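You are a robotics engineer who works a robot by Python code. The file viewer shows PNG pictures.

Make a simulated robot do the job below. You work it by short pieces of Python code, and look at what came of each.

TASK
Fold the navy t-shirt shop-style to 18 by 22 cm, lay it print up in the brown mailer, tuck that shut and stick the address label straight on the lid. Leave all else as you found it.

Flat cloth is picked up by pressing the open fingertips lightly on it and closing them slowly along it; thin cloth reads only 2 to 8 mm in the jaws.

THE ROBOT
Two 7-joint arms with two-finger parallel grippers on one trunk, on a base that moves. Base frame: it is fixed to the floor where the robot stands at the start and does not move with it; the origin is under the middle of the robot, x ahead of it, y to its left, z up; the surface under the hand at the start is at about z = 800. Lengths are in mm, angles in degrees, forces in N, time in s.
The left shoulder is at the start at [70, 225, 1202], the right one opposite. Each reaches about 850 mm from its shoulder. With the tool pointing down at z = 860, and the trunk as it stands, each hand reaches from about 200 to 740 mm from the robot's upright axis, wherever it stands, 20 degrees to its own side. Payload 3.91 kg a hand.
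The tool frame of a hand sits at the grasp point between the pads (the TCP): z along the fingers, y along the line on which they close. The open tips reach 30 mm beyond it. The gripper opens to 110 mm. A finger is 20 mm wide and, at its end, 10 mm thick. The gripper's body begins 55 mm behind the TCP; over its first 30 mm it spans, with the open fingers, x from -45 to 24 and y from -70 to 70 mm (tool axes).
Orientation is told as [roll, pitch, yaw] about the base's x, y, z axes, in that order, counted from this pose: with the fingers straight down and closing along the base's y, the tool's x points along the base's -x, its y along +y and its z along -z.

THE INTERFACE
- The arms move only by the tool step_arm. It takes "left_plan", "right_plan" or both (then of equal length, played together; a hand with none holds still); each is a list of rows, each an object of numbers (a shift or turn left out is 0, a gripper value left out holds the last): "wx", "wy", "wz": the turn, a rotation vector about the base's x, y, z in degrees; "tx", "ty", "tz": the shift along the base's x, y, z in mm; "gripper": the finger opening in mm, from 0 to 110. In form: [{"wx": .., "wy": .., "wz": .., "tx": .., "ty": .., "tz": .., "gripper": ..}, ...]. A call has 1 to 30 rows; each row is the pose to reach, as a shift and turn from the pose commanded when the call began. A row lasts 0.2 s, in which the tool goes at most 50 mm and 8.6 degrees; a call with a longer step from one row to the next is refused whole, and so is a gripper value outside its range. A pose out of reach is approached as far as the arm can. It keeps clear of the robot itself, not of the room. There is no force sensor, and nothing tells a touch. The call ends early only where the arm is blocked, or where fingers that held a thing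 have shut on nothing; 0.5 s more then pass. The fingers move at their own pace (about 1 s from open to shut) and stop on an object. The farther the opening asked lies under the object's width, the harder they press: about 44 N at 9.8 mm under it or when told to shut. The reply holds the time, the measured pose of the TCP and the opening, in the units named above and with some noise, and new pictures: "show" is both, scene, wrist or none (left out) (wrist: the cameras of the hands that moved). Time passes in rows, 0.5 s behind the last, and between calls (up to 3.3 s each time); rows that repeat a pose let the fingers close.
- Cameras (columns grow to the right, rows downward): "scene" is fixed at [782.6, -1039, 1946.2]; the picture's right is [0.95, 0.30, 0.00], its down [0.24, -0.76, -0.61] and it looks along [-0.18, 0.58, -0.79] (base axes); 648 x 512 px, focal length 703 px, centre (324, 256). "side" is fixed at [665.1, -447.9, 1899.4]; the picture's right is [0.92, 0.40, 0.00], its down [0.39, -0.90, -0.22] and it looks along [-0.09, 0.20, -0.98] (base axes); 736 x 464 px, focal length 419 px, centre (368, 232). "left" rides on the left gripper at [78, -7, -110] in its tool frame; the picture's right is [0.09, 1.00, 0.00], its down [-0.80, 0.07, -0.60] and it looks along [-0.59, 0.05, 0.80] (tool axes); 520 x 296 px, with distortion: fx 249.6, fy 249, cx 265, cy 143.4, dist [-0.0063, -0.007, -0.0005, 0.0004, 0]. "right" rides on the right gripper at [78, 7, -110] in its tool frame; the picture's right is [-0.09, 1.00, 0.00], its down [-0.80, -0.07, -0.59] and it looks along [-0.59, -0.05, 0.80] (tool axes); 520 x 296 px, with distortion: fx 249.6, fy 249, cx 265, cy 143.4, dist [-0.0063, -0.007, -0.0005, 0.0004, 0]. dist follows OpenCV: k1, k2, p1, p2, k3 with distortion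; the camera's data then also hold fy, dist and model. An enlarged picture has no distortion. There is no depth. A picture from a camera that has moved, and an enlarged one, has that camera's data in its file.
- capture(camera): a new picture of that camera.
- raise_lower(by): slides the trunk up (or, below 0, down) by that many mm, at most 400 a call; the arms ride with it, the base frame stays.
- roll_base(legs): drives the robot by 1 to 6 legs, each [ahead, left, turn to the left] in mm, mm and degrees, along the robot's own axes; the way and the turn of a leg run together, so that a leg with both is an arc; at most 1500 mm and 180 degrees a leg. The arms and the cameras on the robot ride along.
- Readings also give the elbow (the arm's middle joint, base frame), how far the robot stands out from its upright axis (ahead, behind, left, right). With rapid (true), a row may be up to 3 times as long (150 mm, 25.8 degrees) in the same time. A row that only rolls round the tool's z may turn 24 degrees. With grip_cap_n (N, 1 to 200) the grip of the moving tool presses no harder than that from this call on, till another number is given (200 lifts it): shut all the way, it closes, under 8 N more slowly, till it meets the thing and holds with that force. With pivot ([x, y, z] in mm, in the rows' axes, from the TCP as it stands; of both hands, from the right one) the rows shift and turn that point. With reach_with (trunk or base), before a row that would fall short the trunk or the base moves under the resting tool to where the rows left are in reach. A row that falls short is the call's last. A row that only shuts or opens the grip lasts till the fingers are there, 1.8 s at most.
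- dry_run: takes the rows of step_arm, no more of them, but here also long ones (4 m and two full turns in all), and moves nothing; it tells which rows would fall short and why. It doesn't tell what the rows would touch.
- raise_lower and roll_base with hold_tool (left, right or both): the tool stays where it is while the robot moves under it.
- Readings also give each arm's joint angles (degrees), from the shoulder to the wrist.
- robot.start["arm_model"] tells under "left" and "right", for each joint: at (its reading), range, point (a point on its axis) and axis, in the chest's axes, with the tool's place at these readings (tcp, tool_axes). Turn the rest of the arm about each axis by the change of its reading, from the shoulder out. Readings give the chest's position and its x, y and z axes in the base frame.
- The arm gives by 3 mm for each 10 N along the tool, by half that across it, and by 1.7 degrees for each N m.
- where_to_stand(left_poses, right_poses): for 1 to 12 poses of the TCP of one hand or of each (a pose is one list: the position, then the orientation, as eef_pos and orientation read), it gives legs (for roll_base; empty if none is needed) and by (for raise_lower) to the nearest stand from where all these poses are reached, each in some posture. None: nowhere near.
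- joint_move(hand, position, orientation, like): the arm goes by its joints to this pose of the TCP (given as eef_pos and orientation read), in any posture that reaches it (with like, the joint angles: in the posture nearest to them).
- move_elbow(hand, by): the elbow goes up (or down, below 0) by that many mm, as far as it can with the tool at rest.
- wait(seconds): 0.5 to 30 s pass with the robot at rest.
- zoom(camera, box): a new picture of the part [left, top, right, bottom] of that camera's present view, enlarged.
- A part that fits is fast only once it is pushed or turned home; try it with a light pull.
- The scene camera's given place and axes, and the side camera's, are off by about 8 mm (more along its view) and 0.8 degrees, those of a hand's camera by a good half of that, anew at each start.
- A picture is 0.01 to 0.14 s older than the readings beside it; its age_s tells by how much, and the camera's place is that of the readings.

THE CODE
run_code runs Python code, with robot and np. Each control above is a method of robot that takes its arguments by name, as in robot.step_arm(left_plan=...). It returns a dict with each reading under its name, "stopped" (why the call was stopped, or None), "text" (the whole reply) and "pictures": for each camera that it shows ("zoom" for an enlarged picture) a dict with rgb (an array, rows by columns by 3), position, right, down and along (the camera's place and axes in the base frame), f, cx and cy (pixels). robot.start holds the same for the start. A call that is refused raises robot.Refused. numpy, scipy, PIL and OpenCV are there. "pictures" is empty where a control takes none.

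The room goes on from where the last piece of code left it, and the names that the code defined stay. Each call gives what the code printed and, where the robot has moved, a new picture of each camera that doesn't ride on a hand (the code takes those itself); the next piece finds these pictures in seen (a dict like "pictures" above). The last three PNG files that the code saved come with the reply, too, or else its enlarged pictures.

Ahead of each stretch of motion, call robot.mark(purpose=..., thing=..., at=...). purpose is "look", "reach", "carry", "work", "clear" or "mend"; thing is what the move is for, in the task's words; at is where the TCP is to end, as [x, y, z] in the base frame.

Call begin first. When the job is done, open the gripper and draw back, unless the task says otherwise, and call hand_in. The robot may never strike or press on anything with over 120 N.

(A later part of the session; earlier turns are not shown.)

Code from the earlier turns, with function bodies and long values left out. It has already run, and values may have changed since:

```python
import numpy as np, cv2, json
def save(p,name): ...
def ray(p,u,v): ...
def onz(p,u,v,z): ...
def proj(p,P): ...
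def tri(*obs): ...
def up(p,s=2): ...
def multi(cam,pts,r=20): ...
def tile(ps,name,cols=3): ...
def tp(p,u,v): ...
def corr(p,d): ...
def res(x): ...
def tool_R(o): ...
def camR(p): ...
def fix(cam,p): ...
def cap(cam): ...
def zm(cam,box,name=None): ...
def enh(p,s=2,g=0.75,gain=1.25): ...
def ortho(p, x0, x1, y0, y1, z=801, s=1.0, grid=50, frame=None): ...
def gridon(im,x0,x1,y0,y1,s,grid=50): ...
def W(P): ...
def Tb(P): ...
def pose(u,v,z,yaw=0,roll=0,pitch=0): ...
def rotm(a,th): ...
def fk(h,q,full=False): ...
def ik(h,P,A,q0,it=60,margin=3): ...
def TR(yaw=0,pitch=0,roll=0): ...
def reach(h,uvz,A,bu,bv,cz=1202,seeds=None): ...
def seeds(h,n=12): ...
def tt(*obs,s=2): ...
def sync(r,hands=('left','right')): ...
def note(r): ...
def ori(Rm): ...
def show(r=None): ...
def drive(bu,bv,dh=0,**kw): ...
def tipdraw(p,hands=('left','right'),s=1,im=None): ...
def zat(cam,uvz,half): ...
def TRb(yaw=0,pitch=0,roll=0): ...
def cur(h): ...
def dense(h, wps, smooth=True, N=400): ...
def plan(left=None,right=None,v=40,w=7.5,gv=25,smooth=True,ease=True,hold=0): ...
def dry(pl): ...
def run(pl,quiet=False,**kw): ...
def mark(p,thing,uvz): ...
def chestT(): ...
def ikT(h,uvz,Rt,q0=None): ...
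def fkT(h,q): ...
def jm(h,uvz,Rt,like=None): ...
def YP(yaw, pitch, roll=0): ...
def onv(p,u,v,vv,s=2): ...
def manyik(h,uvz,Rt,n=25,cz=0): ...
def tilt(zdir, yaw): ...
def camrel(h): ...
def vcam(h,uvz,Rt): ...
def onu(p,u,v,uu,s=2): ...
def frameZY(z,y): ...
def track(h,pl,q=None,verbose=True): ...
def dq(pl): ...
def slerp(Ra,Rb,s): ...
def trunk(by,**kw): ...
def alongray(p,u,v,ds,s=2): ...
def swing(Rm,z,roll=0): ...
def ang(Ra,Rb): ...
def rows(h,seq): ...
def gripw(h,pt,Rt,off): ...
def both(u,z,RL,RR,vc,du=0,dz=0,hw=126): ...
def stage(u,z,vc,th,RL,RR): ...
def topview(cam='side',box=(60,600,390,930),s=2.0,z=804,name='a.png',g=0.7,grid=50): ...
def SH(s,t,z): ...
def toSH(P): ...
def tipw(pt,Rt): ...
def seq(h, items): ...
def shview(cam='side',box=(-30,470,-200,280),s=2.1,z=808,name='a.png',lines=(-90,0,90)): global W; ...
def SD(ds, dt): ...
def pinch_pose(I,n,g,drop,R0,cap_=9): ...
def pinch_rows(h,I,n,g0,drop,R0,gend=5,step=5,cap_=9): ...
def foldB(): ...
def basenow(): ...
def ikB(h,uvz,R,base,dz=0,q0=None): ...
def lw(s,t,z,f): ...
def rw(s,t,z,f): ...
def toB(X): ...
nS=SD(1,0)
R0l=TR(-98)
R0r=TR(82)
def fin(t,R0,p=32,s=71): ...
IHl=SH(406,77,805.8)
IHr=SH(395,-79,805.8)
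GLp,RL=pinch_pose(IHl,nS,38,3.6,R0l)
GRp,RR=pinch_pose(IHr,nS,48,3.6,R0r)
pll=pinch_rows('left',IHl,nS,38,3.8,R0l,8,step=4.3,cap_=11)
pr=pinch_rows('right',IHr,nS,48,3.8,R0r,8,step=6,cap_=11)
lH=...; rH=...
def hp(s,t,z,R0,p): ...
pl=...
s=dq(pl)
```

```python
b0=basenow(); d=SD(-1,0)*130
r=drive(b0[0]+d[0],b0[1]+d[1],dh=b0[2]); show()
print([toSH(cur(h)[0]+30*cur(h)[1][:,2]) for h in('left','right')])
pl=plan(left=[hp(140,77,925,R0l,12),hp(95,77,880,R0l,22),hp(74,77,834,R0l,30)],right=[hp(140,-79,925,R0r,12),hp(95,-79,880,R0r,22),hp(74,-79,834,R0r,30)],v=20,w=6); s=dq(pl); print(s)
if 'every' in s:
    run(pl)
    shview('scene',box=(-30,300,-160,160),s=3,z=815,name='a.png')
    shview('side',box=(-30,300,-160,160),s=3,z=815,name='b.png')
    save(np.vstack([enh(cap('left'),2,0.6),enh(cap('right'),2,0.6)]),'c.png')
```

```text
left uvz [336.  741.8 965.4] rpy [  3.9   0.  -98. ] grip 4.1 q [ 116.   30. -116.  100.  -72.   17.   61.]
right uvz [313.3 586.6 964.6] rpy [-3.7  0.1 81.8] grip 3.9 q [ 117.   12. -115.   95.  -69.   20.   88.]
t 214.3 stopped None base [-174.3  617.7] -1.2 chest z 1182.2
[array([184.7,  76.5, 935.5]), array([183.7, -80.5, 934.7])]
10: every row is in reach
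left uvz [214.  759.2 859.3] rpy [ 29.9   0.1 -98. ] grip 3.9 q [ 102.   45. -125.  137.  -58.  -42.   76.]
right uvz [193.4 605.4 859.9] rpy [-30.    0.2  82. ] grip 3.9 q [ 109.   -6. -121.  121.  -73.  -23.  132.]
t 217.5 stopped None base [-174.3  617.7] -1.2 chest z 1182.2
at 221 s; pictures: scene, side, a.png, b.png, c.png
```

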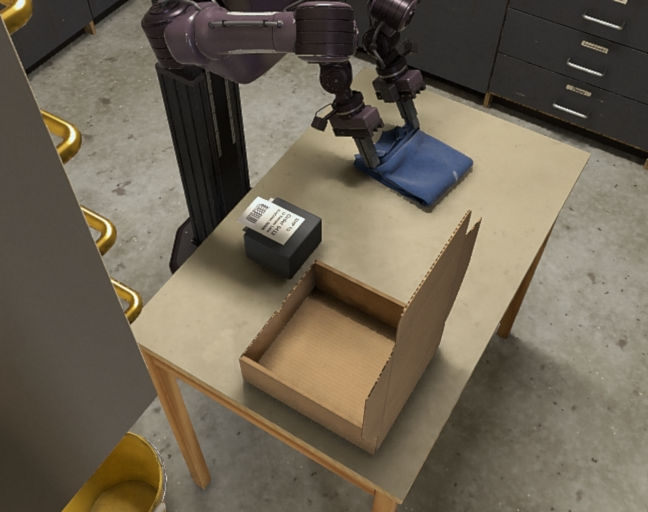

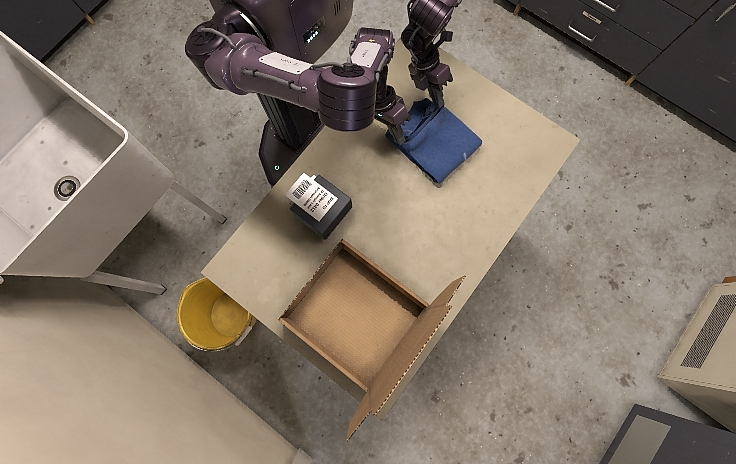

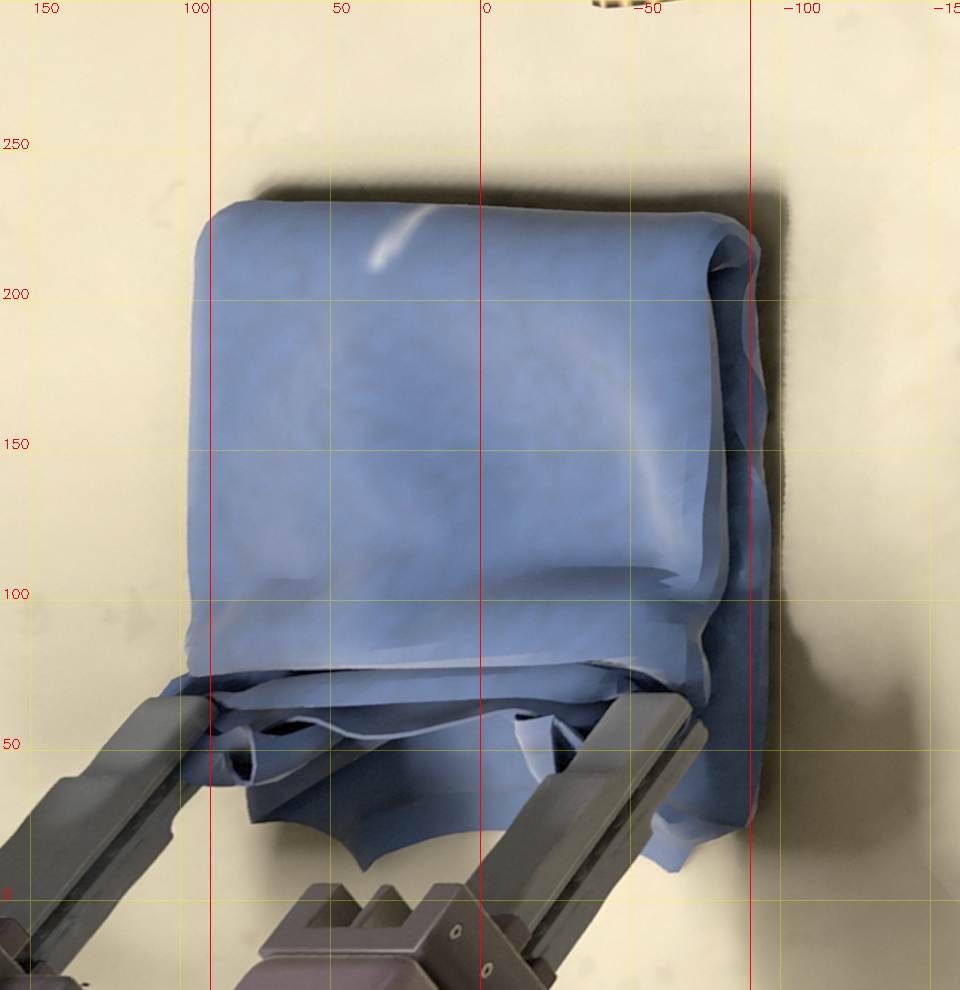

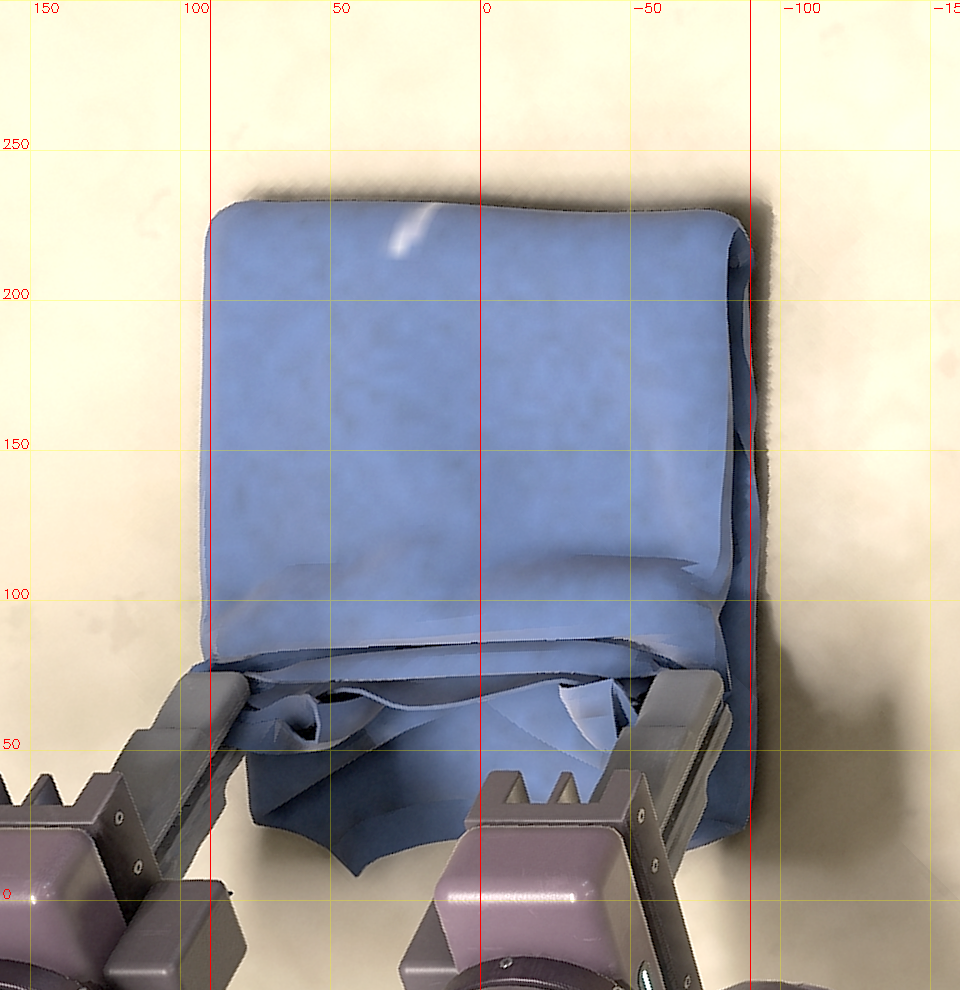

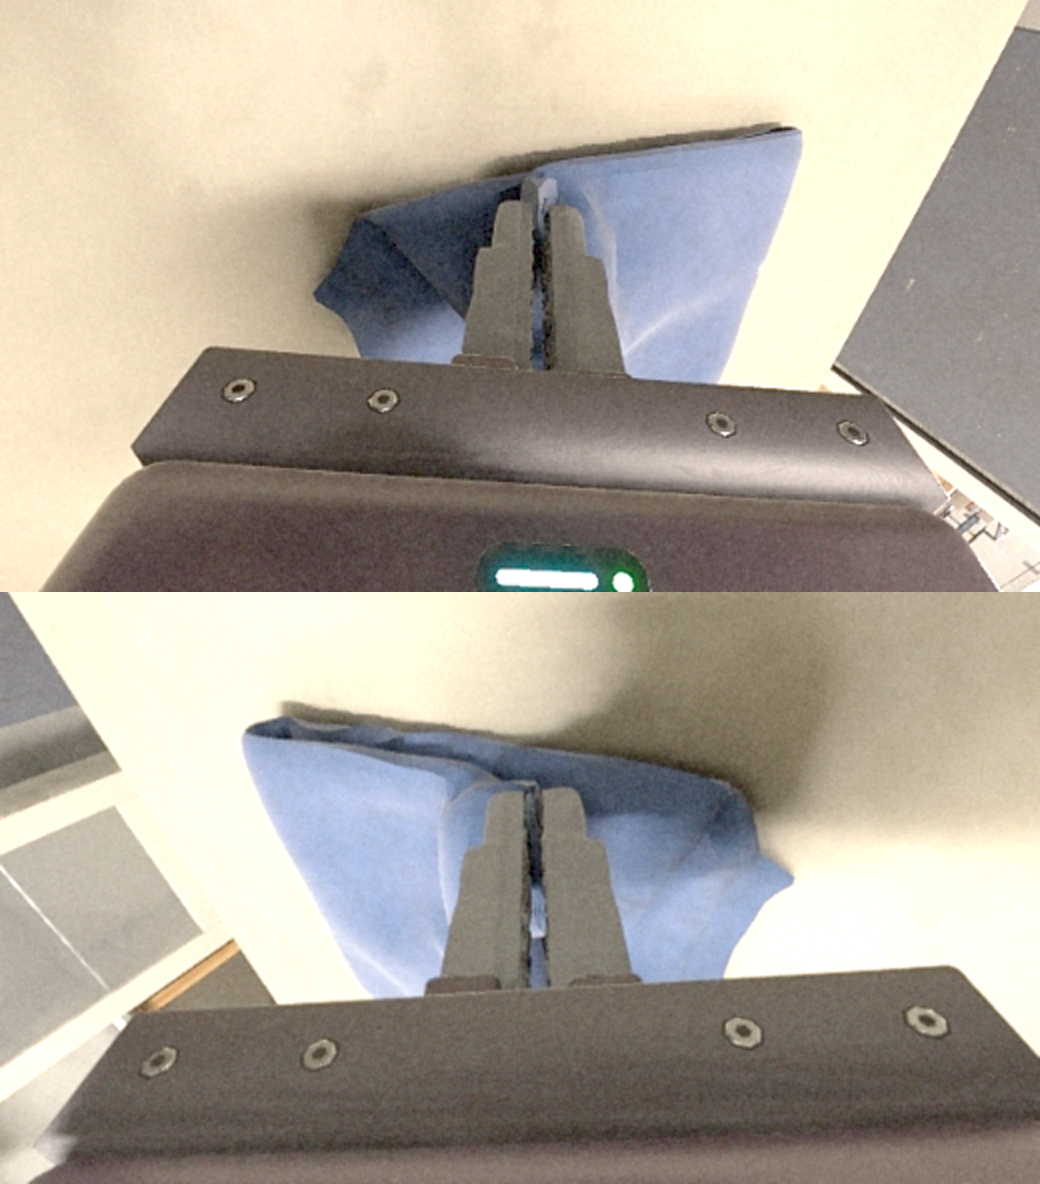

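```python
l1=hp(71,73,832,R0l,30); r1=hp(71,-84,832,R0r,30)
mark('clear','navy t-shirt',SH(215,66,900))
run({'left':seq('left',[l1,(None,None,16),(None,None,24),(None,)]),'right':seq('right',[r1,(None,None,16),(None,None,24),(None,)])},quiet=True)
def rel(t,R0): return [hp(50,t,829,R0,25)+(24,),hp(28,t,831,R0,19)+(24,),hp(26,t,865,R0,15)+(30,),hp(110,t,905,R0,6)+(42,),hp(215,t*.88,890,R0,-7)+(50,)]
pl=plan(left=rel(75,R0l),right=rel(-82,R0r),v=28); s=dq(pl); print(s)
if 'every' in s:
    run(pl)
    shview('scene',box=(-30,300,-160,160),s=3,z=820,name='a.png')
    shview('side',box=(-30,300,-160,160),s=3,z=820,name='b.png')
    lH=cap('left'); rH=cap('right')
    save(np.vstack([enh(lH,2,0.6),enh(rH,2,0.6)]),'c.png')
```

```text
12: every row is in reach
left uvz [370.2 726.  919.6] rpy [ -6.9  -0.1 -98.2] grip 49.0 q [ 109.   16. -121.   77.  -73.   28.   51.]
right uvz [351.6 590.6 920.2] rpy [ 6.8  0.1 82. ] grip 49.9 q [ 108.    4. -120.   74.  -70.   32.   75.]
t 225.6 stopped None base [-174.3  617.7] -1.2 chest z 1182.7
at 226 s; pictures: scene, side, a.png, b.png, c.png
```

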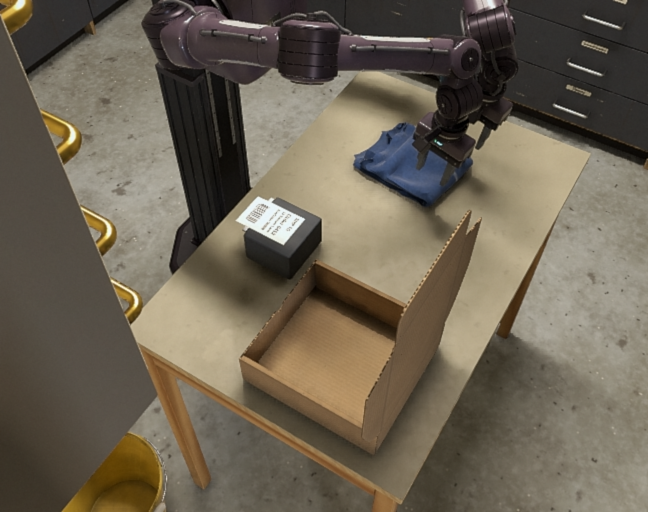

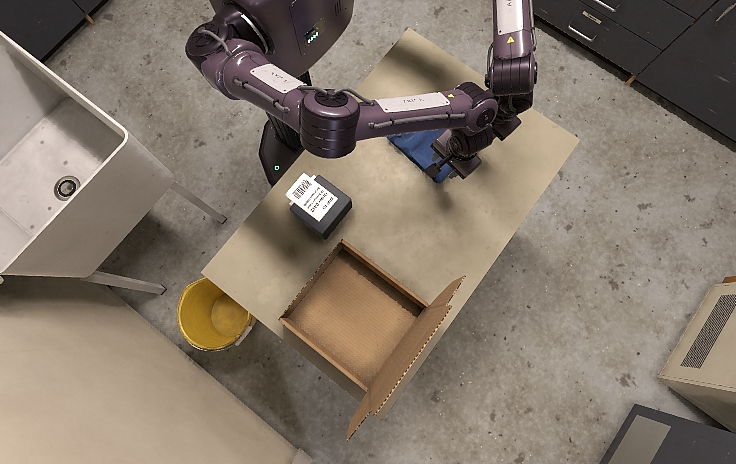

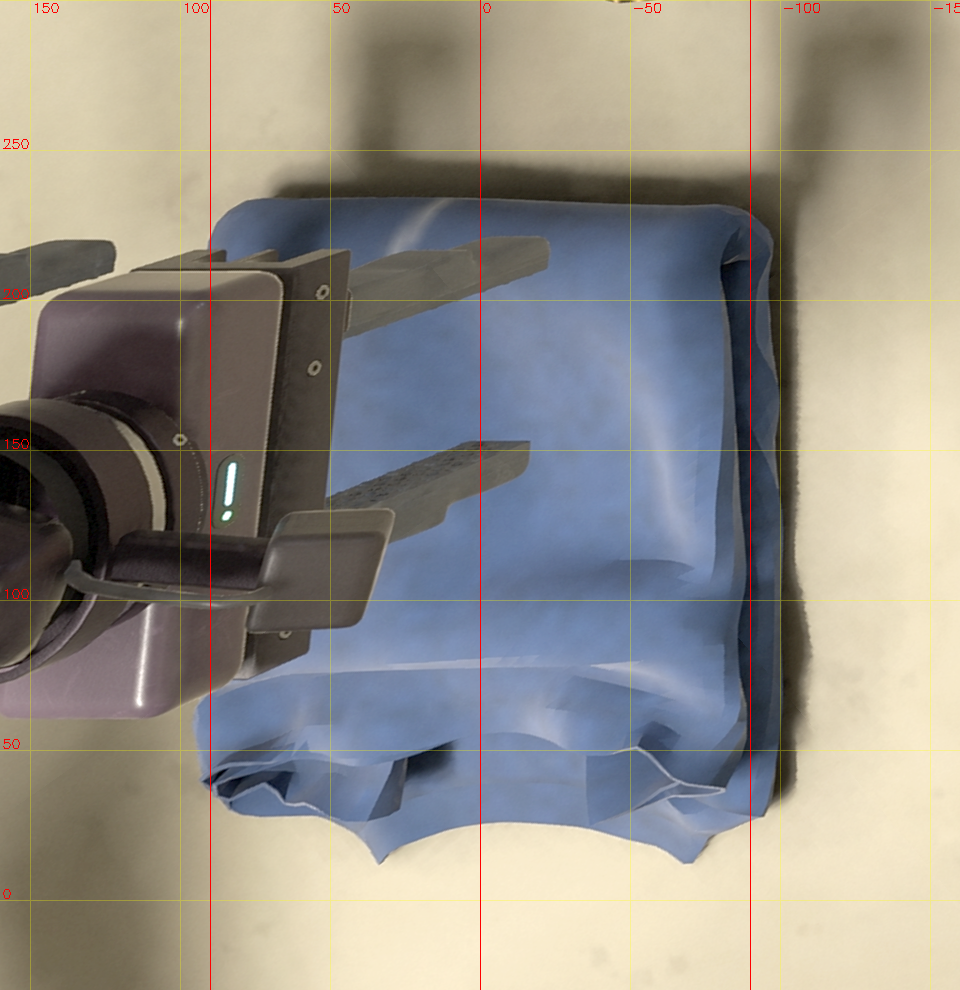

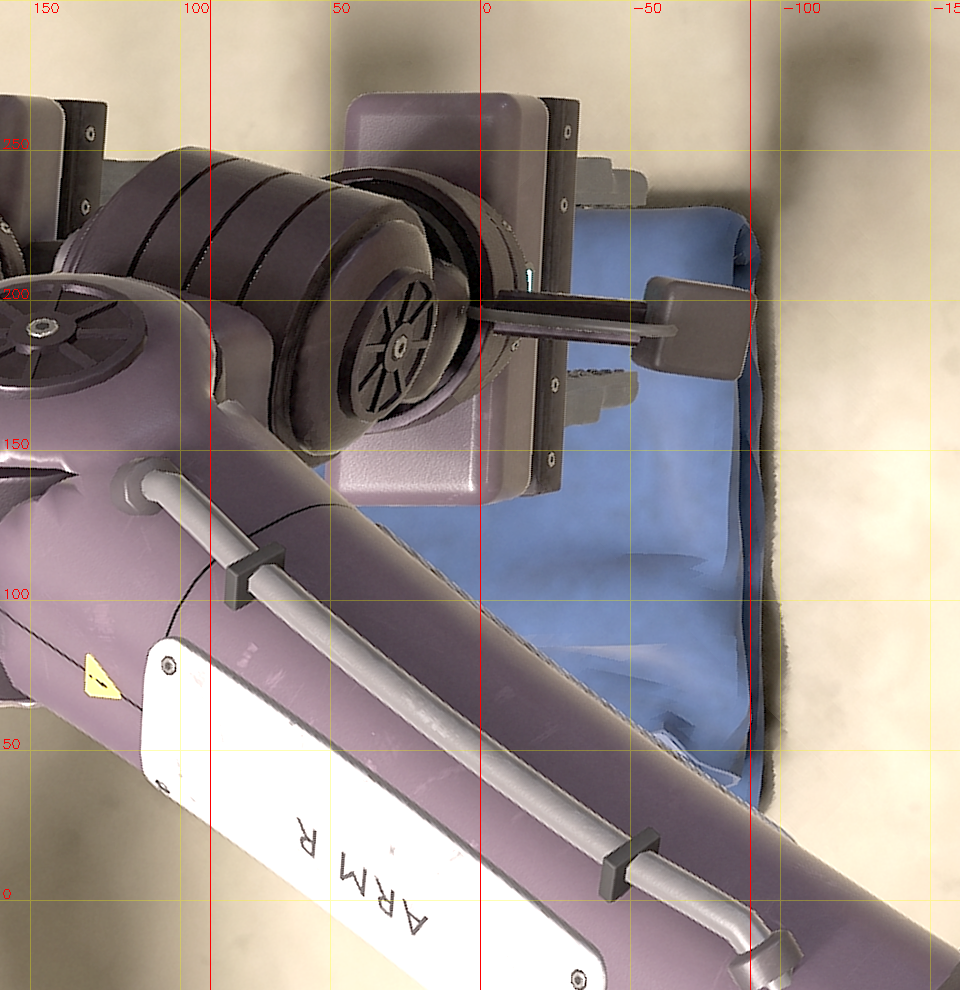

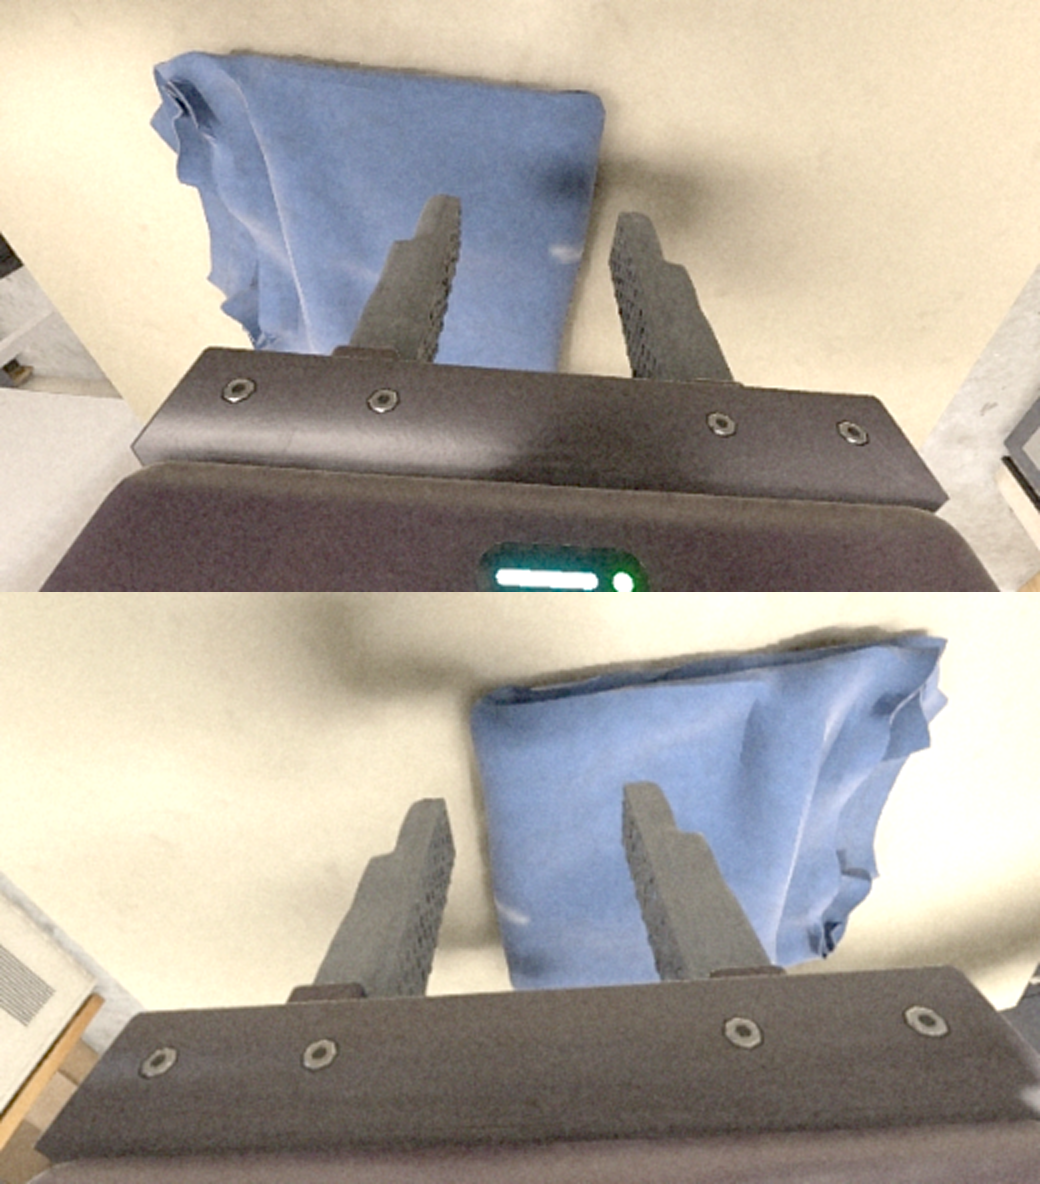

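```python
print([ (toSH(X),e) for X,e in [tt((lH,553,251),(rH,526,921-592)),tt((lH,575,257),(rH,497,905-592))]])
for n,p,x,y in [('L edge',lH,598,150),('L edge',lH,585,250),('R edge',rH,478,760-592),('R edge',rH,492,860-592)]:
    print(n,toSH(Tb(onz(p,(x+.5)/2-.5,(y+.5)/2-.5,816))))
a=zat('scene',SH(205,-85,815),40); save(enh(a,2,0.55),'a.png')
b=zat('side',[390,165,860],190); save(enh(b,2,0.6),'b.png')
c=zat('scene',[420,165,980],260); save(enh(c,2,0.6),'c.png')
```

```text
[(array([220. ,  21. , 829.9]), [0.2, 0.2]), (array([232.2,  14.5, 822. ]), [1.0, 1.0])]
L edge [233.4  67.3 816. ]
L edge [235.7  15.7 816. ]
R edge [231.5 -61.  816. ]
R edge [232.3  -9.1 816. ]
at 226 s; pictures: a.png, b.png, c.png
```

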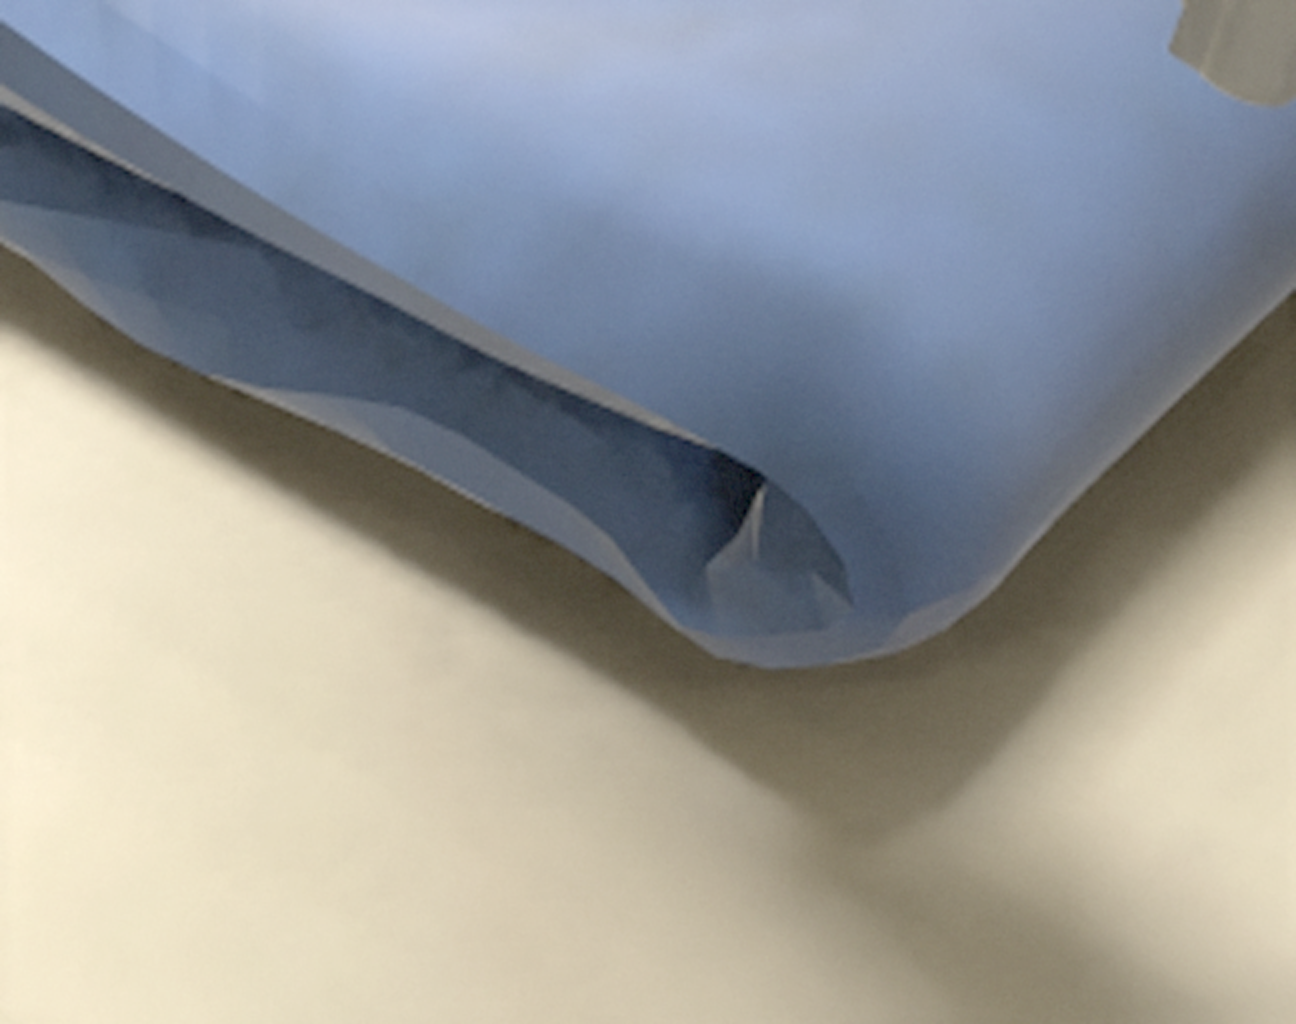

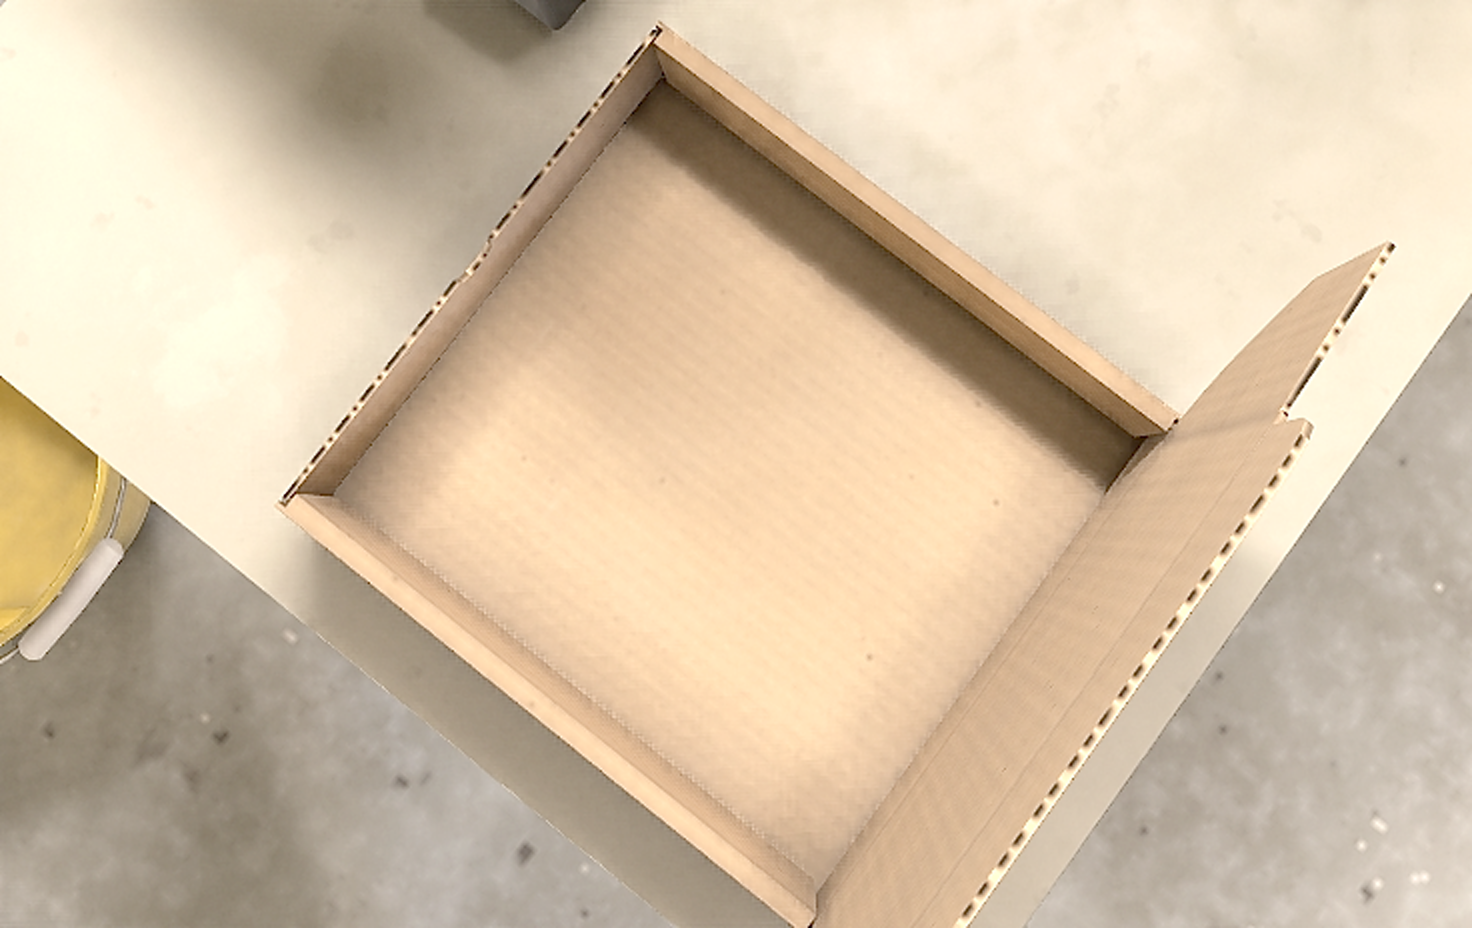

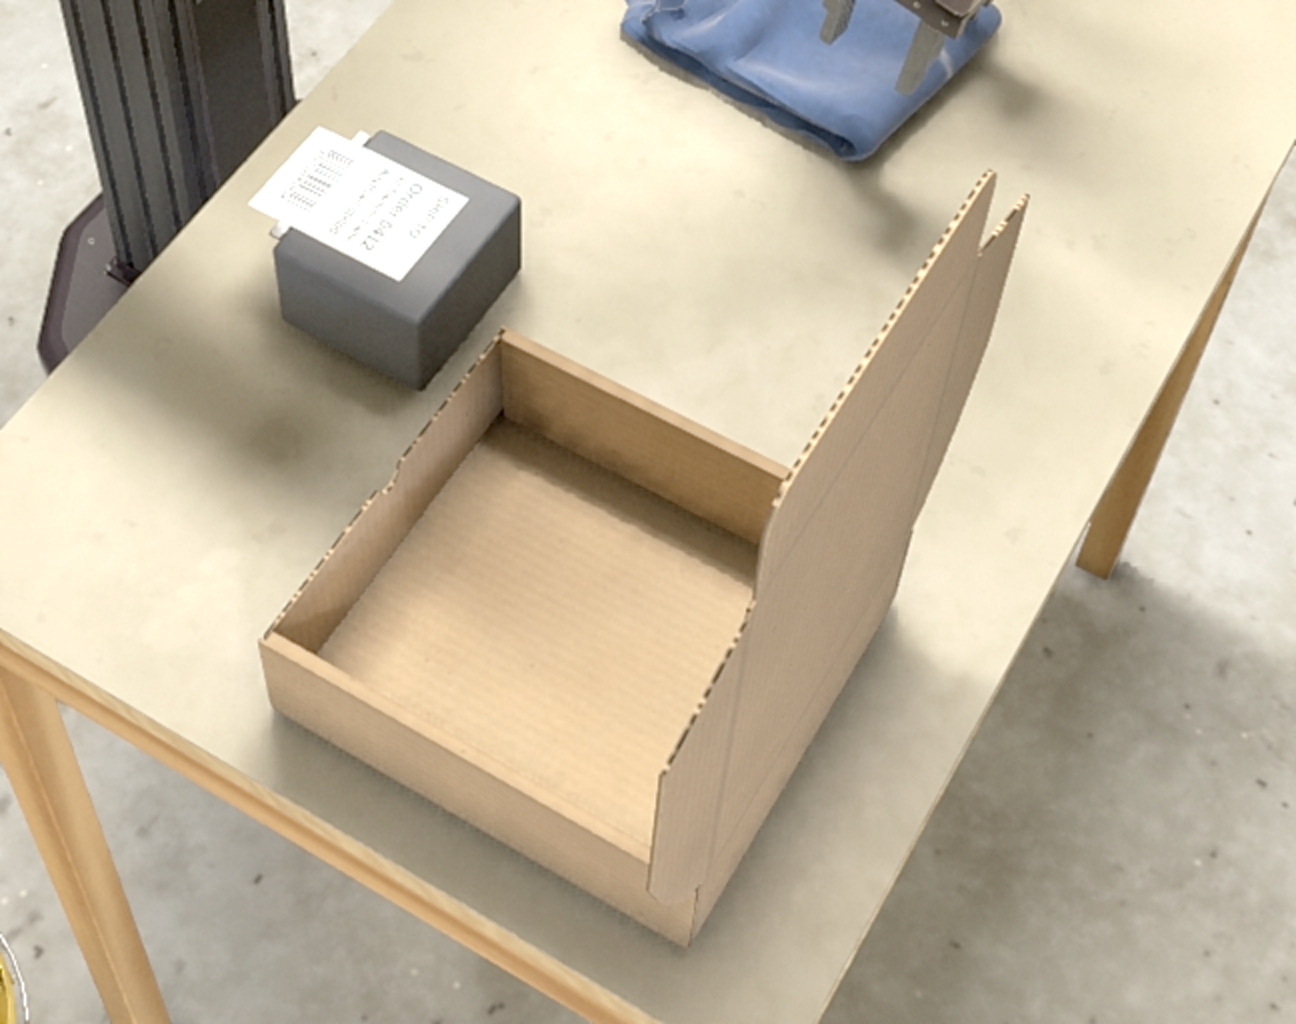

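```python
a=cap('side'); b=cap('scene')
save(enh(a,2,0.6),'a.png'); save(enh(b,2,0.55),'b.png')
```

```text
at 226 s; pictures: a.png, b.png
```

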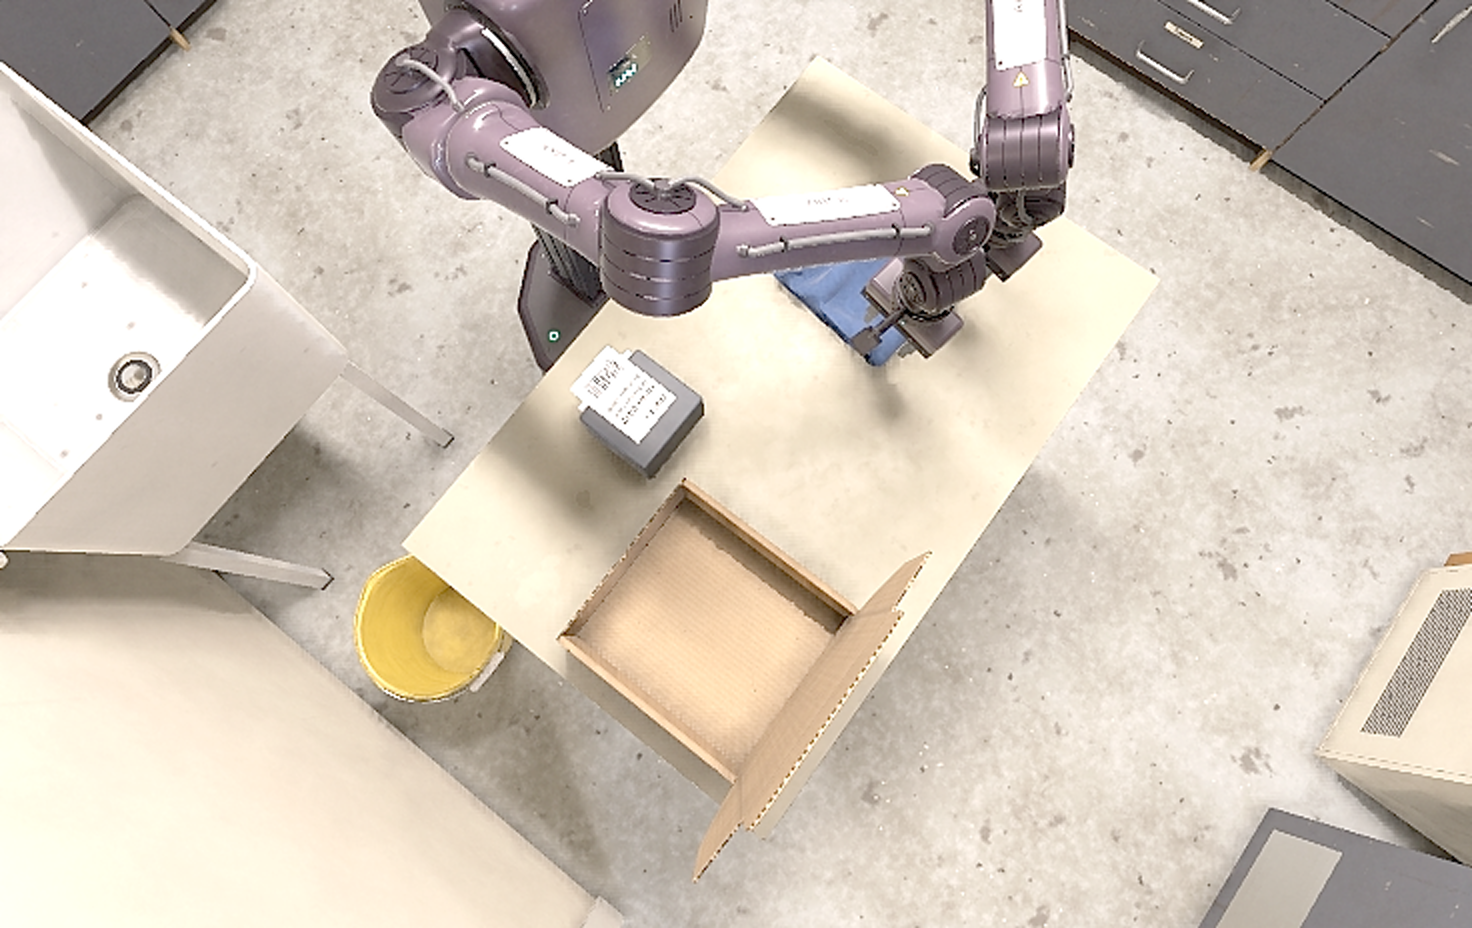

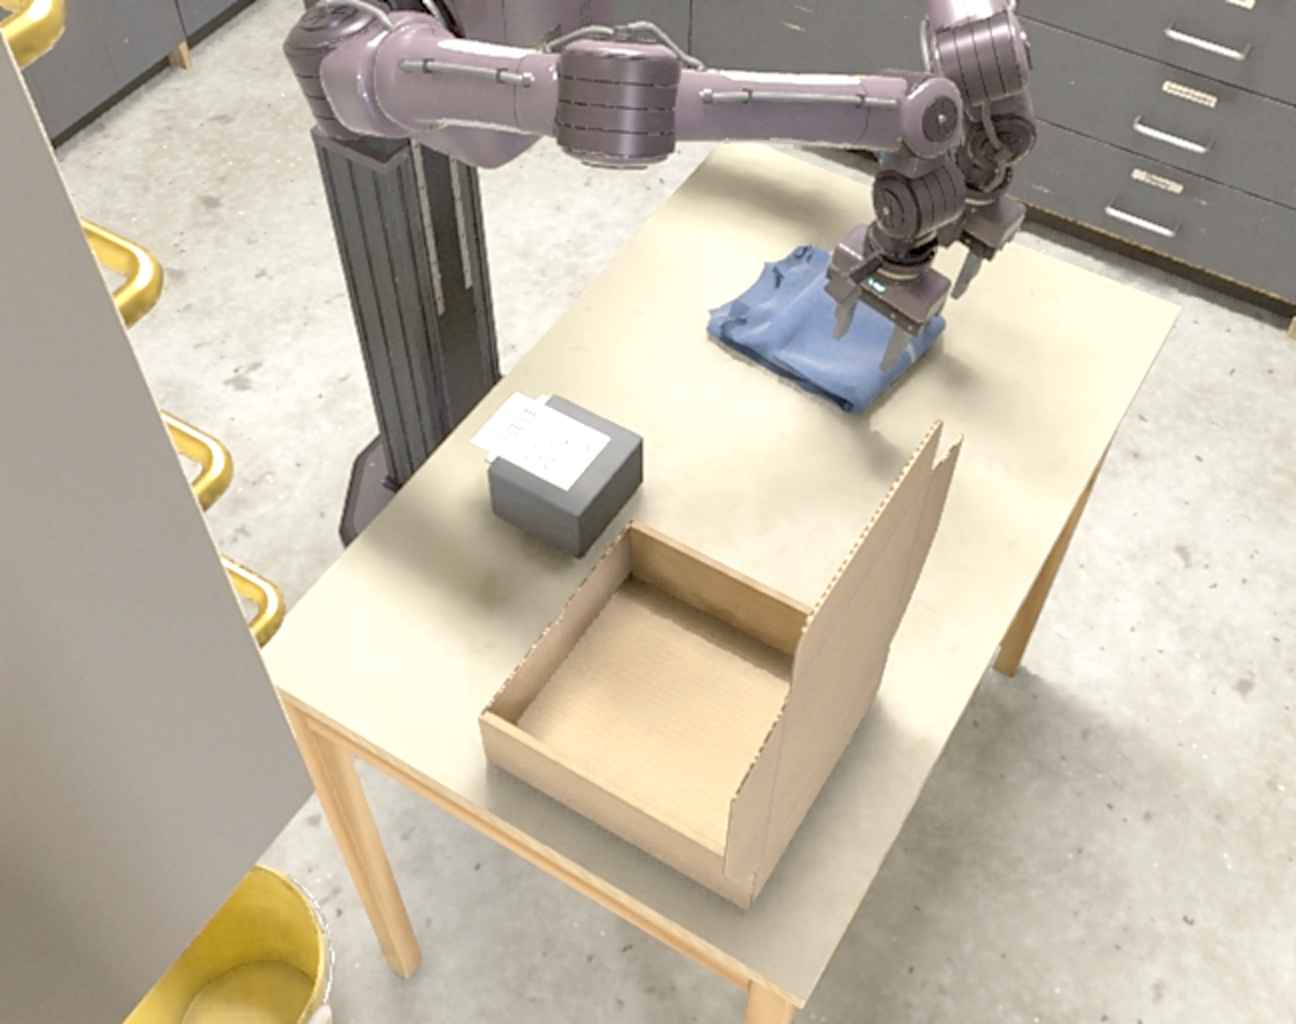

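```python
h2=lambda x:(x+.5)/2-.5
print('cams',Tb(a['position']),Tb(b['position']))
for x,y in[(225,575),(590,895),(447,445),(326,586),(1075,50),(1460,300)]: print((x,y),Tb(onz(a,h2(x),h2(y),0)).round())
print('sink rim',[Tb(onz(a,h2(255),h2(268),z)).round() for z in (800,900)])
for z in (1600,1500,1400,1300,1200,1100,1000):
    C=Tb(onz(b,h2(315),h2(790),z)); D=Tb(onz(b,h2(120),h2(1020),z)); q=proj(a,W(C)); q2=proj(a,W(C-[400,0,0]))
    print(z,C.round(),D.round(),'in side px',q.round(),q2.round())
```

```text
cams [ 435.89  169.01 1900.49] [ 685.59 -382.83 1943.48]
(225, 575) [-592. -416.    0.]
(590, 895) [ 489. -428.    0.]
(447, 445) [-392.  116.    0.]
(326, 586) [-393. -295.    0.]
(1075, 50) [ 205. 1893.    0.]
(1460, 300) [1314. 1865.    0.]
sink rim [array([-434.,  167.,  800.]), array([-355.,  167.,  900.])]
1600 [ 522. -287. 1600.] [ 521. -358. 1600.] in side px [ -49. 1182.] [-474.  605.]
1500 [ 475. -259. 1500.] [ 473. -351. 1500.] in side px [ 68. 817.] [-249.  463.]
1400 [ 427. -231. 1400.] [ 426. -344. 1400.] in side px [125. 639.] [-126.  385.]
1300 [ 379. -203. 1300.] [ 378. -337. 1300.] in side px [159. 533.] [-49. 337.]
1200 [ 332. -175. 1200.] [ 330. -330. 1200.] in side px [181. 463.] [  4. 303.]
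1100 [ 284. -147. 1100.] [ 282. -322. 1100.] in side px [197. 414.] [ 43. 278.]
1000 [ 237. -119. 1000.] [ 234. -315. 1000.] in side px [209. 377.] [ 72. 260.]
at 226 s; pictures: none, as the robot has not moved
```

```python
ICl=SH(197,64,811); ICr=SH(195,-70,811)
GLp,RL=pinch_pose(ICl,nS,50,7,R0l,10); GRp,RR=pinch_pose(ICr,nS,50,7,R0r,10)
pl=plan(left=[(GLp+[0,0,32],RL,50),(GLp+[0,0,10],RL,50)],right=[(GRp+[0,0,32],RR,50),(GRp+[0,0,10],RR,50)],v=22)
pl['left']+=seq('left',[(GLp+[0,0,3],RL,50),(GLp,RL,50)]); pl['right']+=seq('right',[(GRp+[0,0,3],RR,50),(GRp,RR,50)])
pll=pinch_rows('left',ICl,nS,50,7,R0l,9,step=6,cap_=11); pr=pinch_rows('right',ICr,nS,50,7,R0r,9,step=6,cap_=11)
s=dq({'left':pl['left']+seq('left',pll),'right':pl['right']+seq('right',pr)}); print(s)
if 'every' in s:
    mark('reach','folded navy t-shirt',GLp); run(pl)
    lH=zm('left',[170,40,370,154]); rH=zm('right',[170,40,370,154])
    save(np.vstack([enh(lH,2,0.55),enh(rH,2,0.55)]),'a.png')
    save(enh(zat('scene',SH(205,-60,815),55),2,0.6),'b.png')
```

```text
16: every row is in reach
left uvz [377.1 723.4 837.3] rpy [ -7.3   0.2 -98.2] grip 49.0 q [  99.   13. -124.   70.  -68.   24.   50.]
right uvz [357.3 591.  838. ] rpy [ 7.3 -0.1 81.9] grip 49.9 q [ 100.    1. -125.   67.  -63.   28.   75.]
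t 228.2 stopped None base [-174.3  617.7] -1.2 chest z 1181.7
at 228 s; pictures: scene, side, a.png, b.png
```

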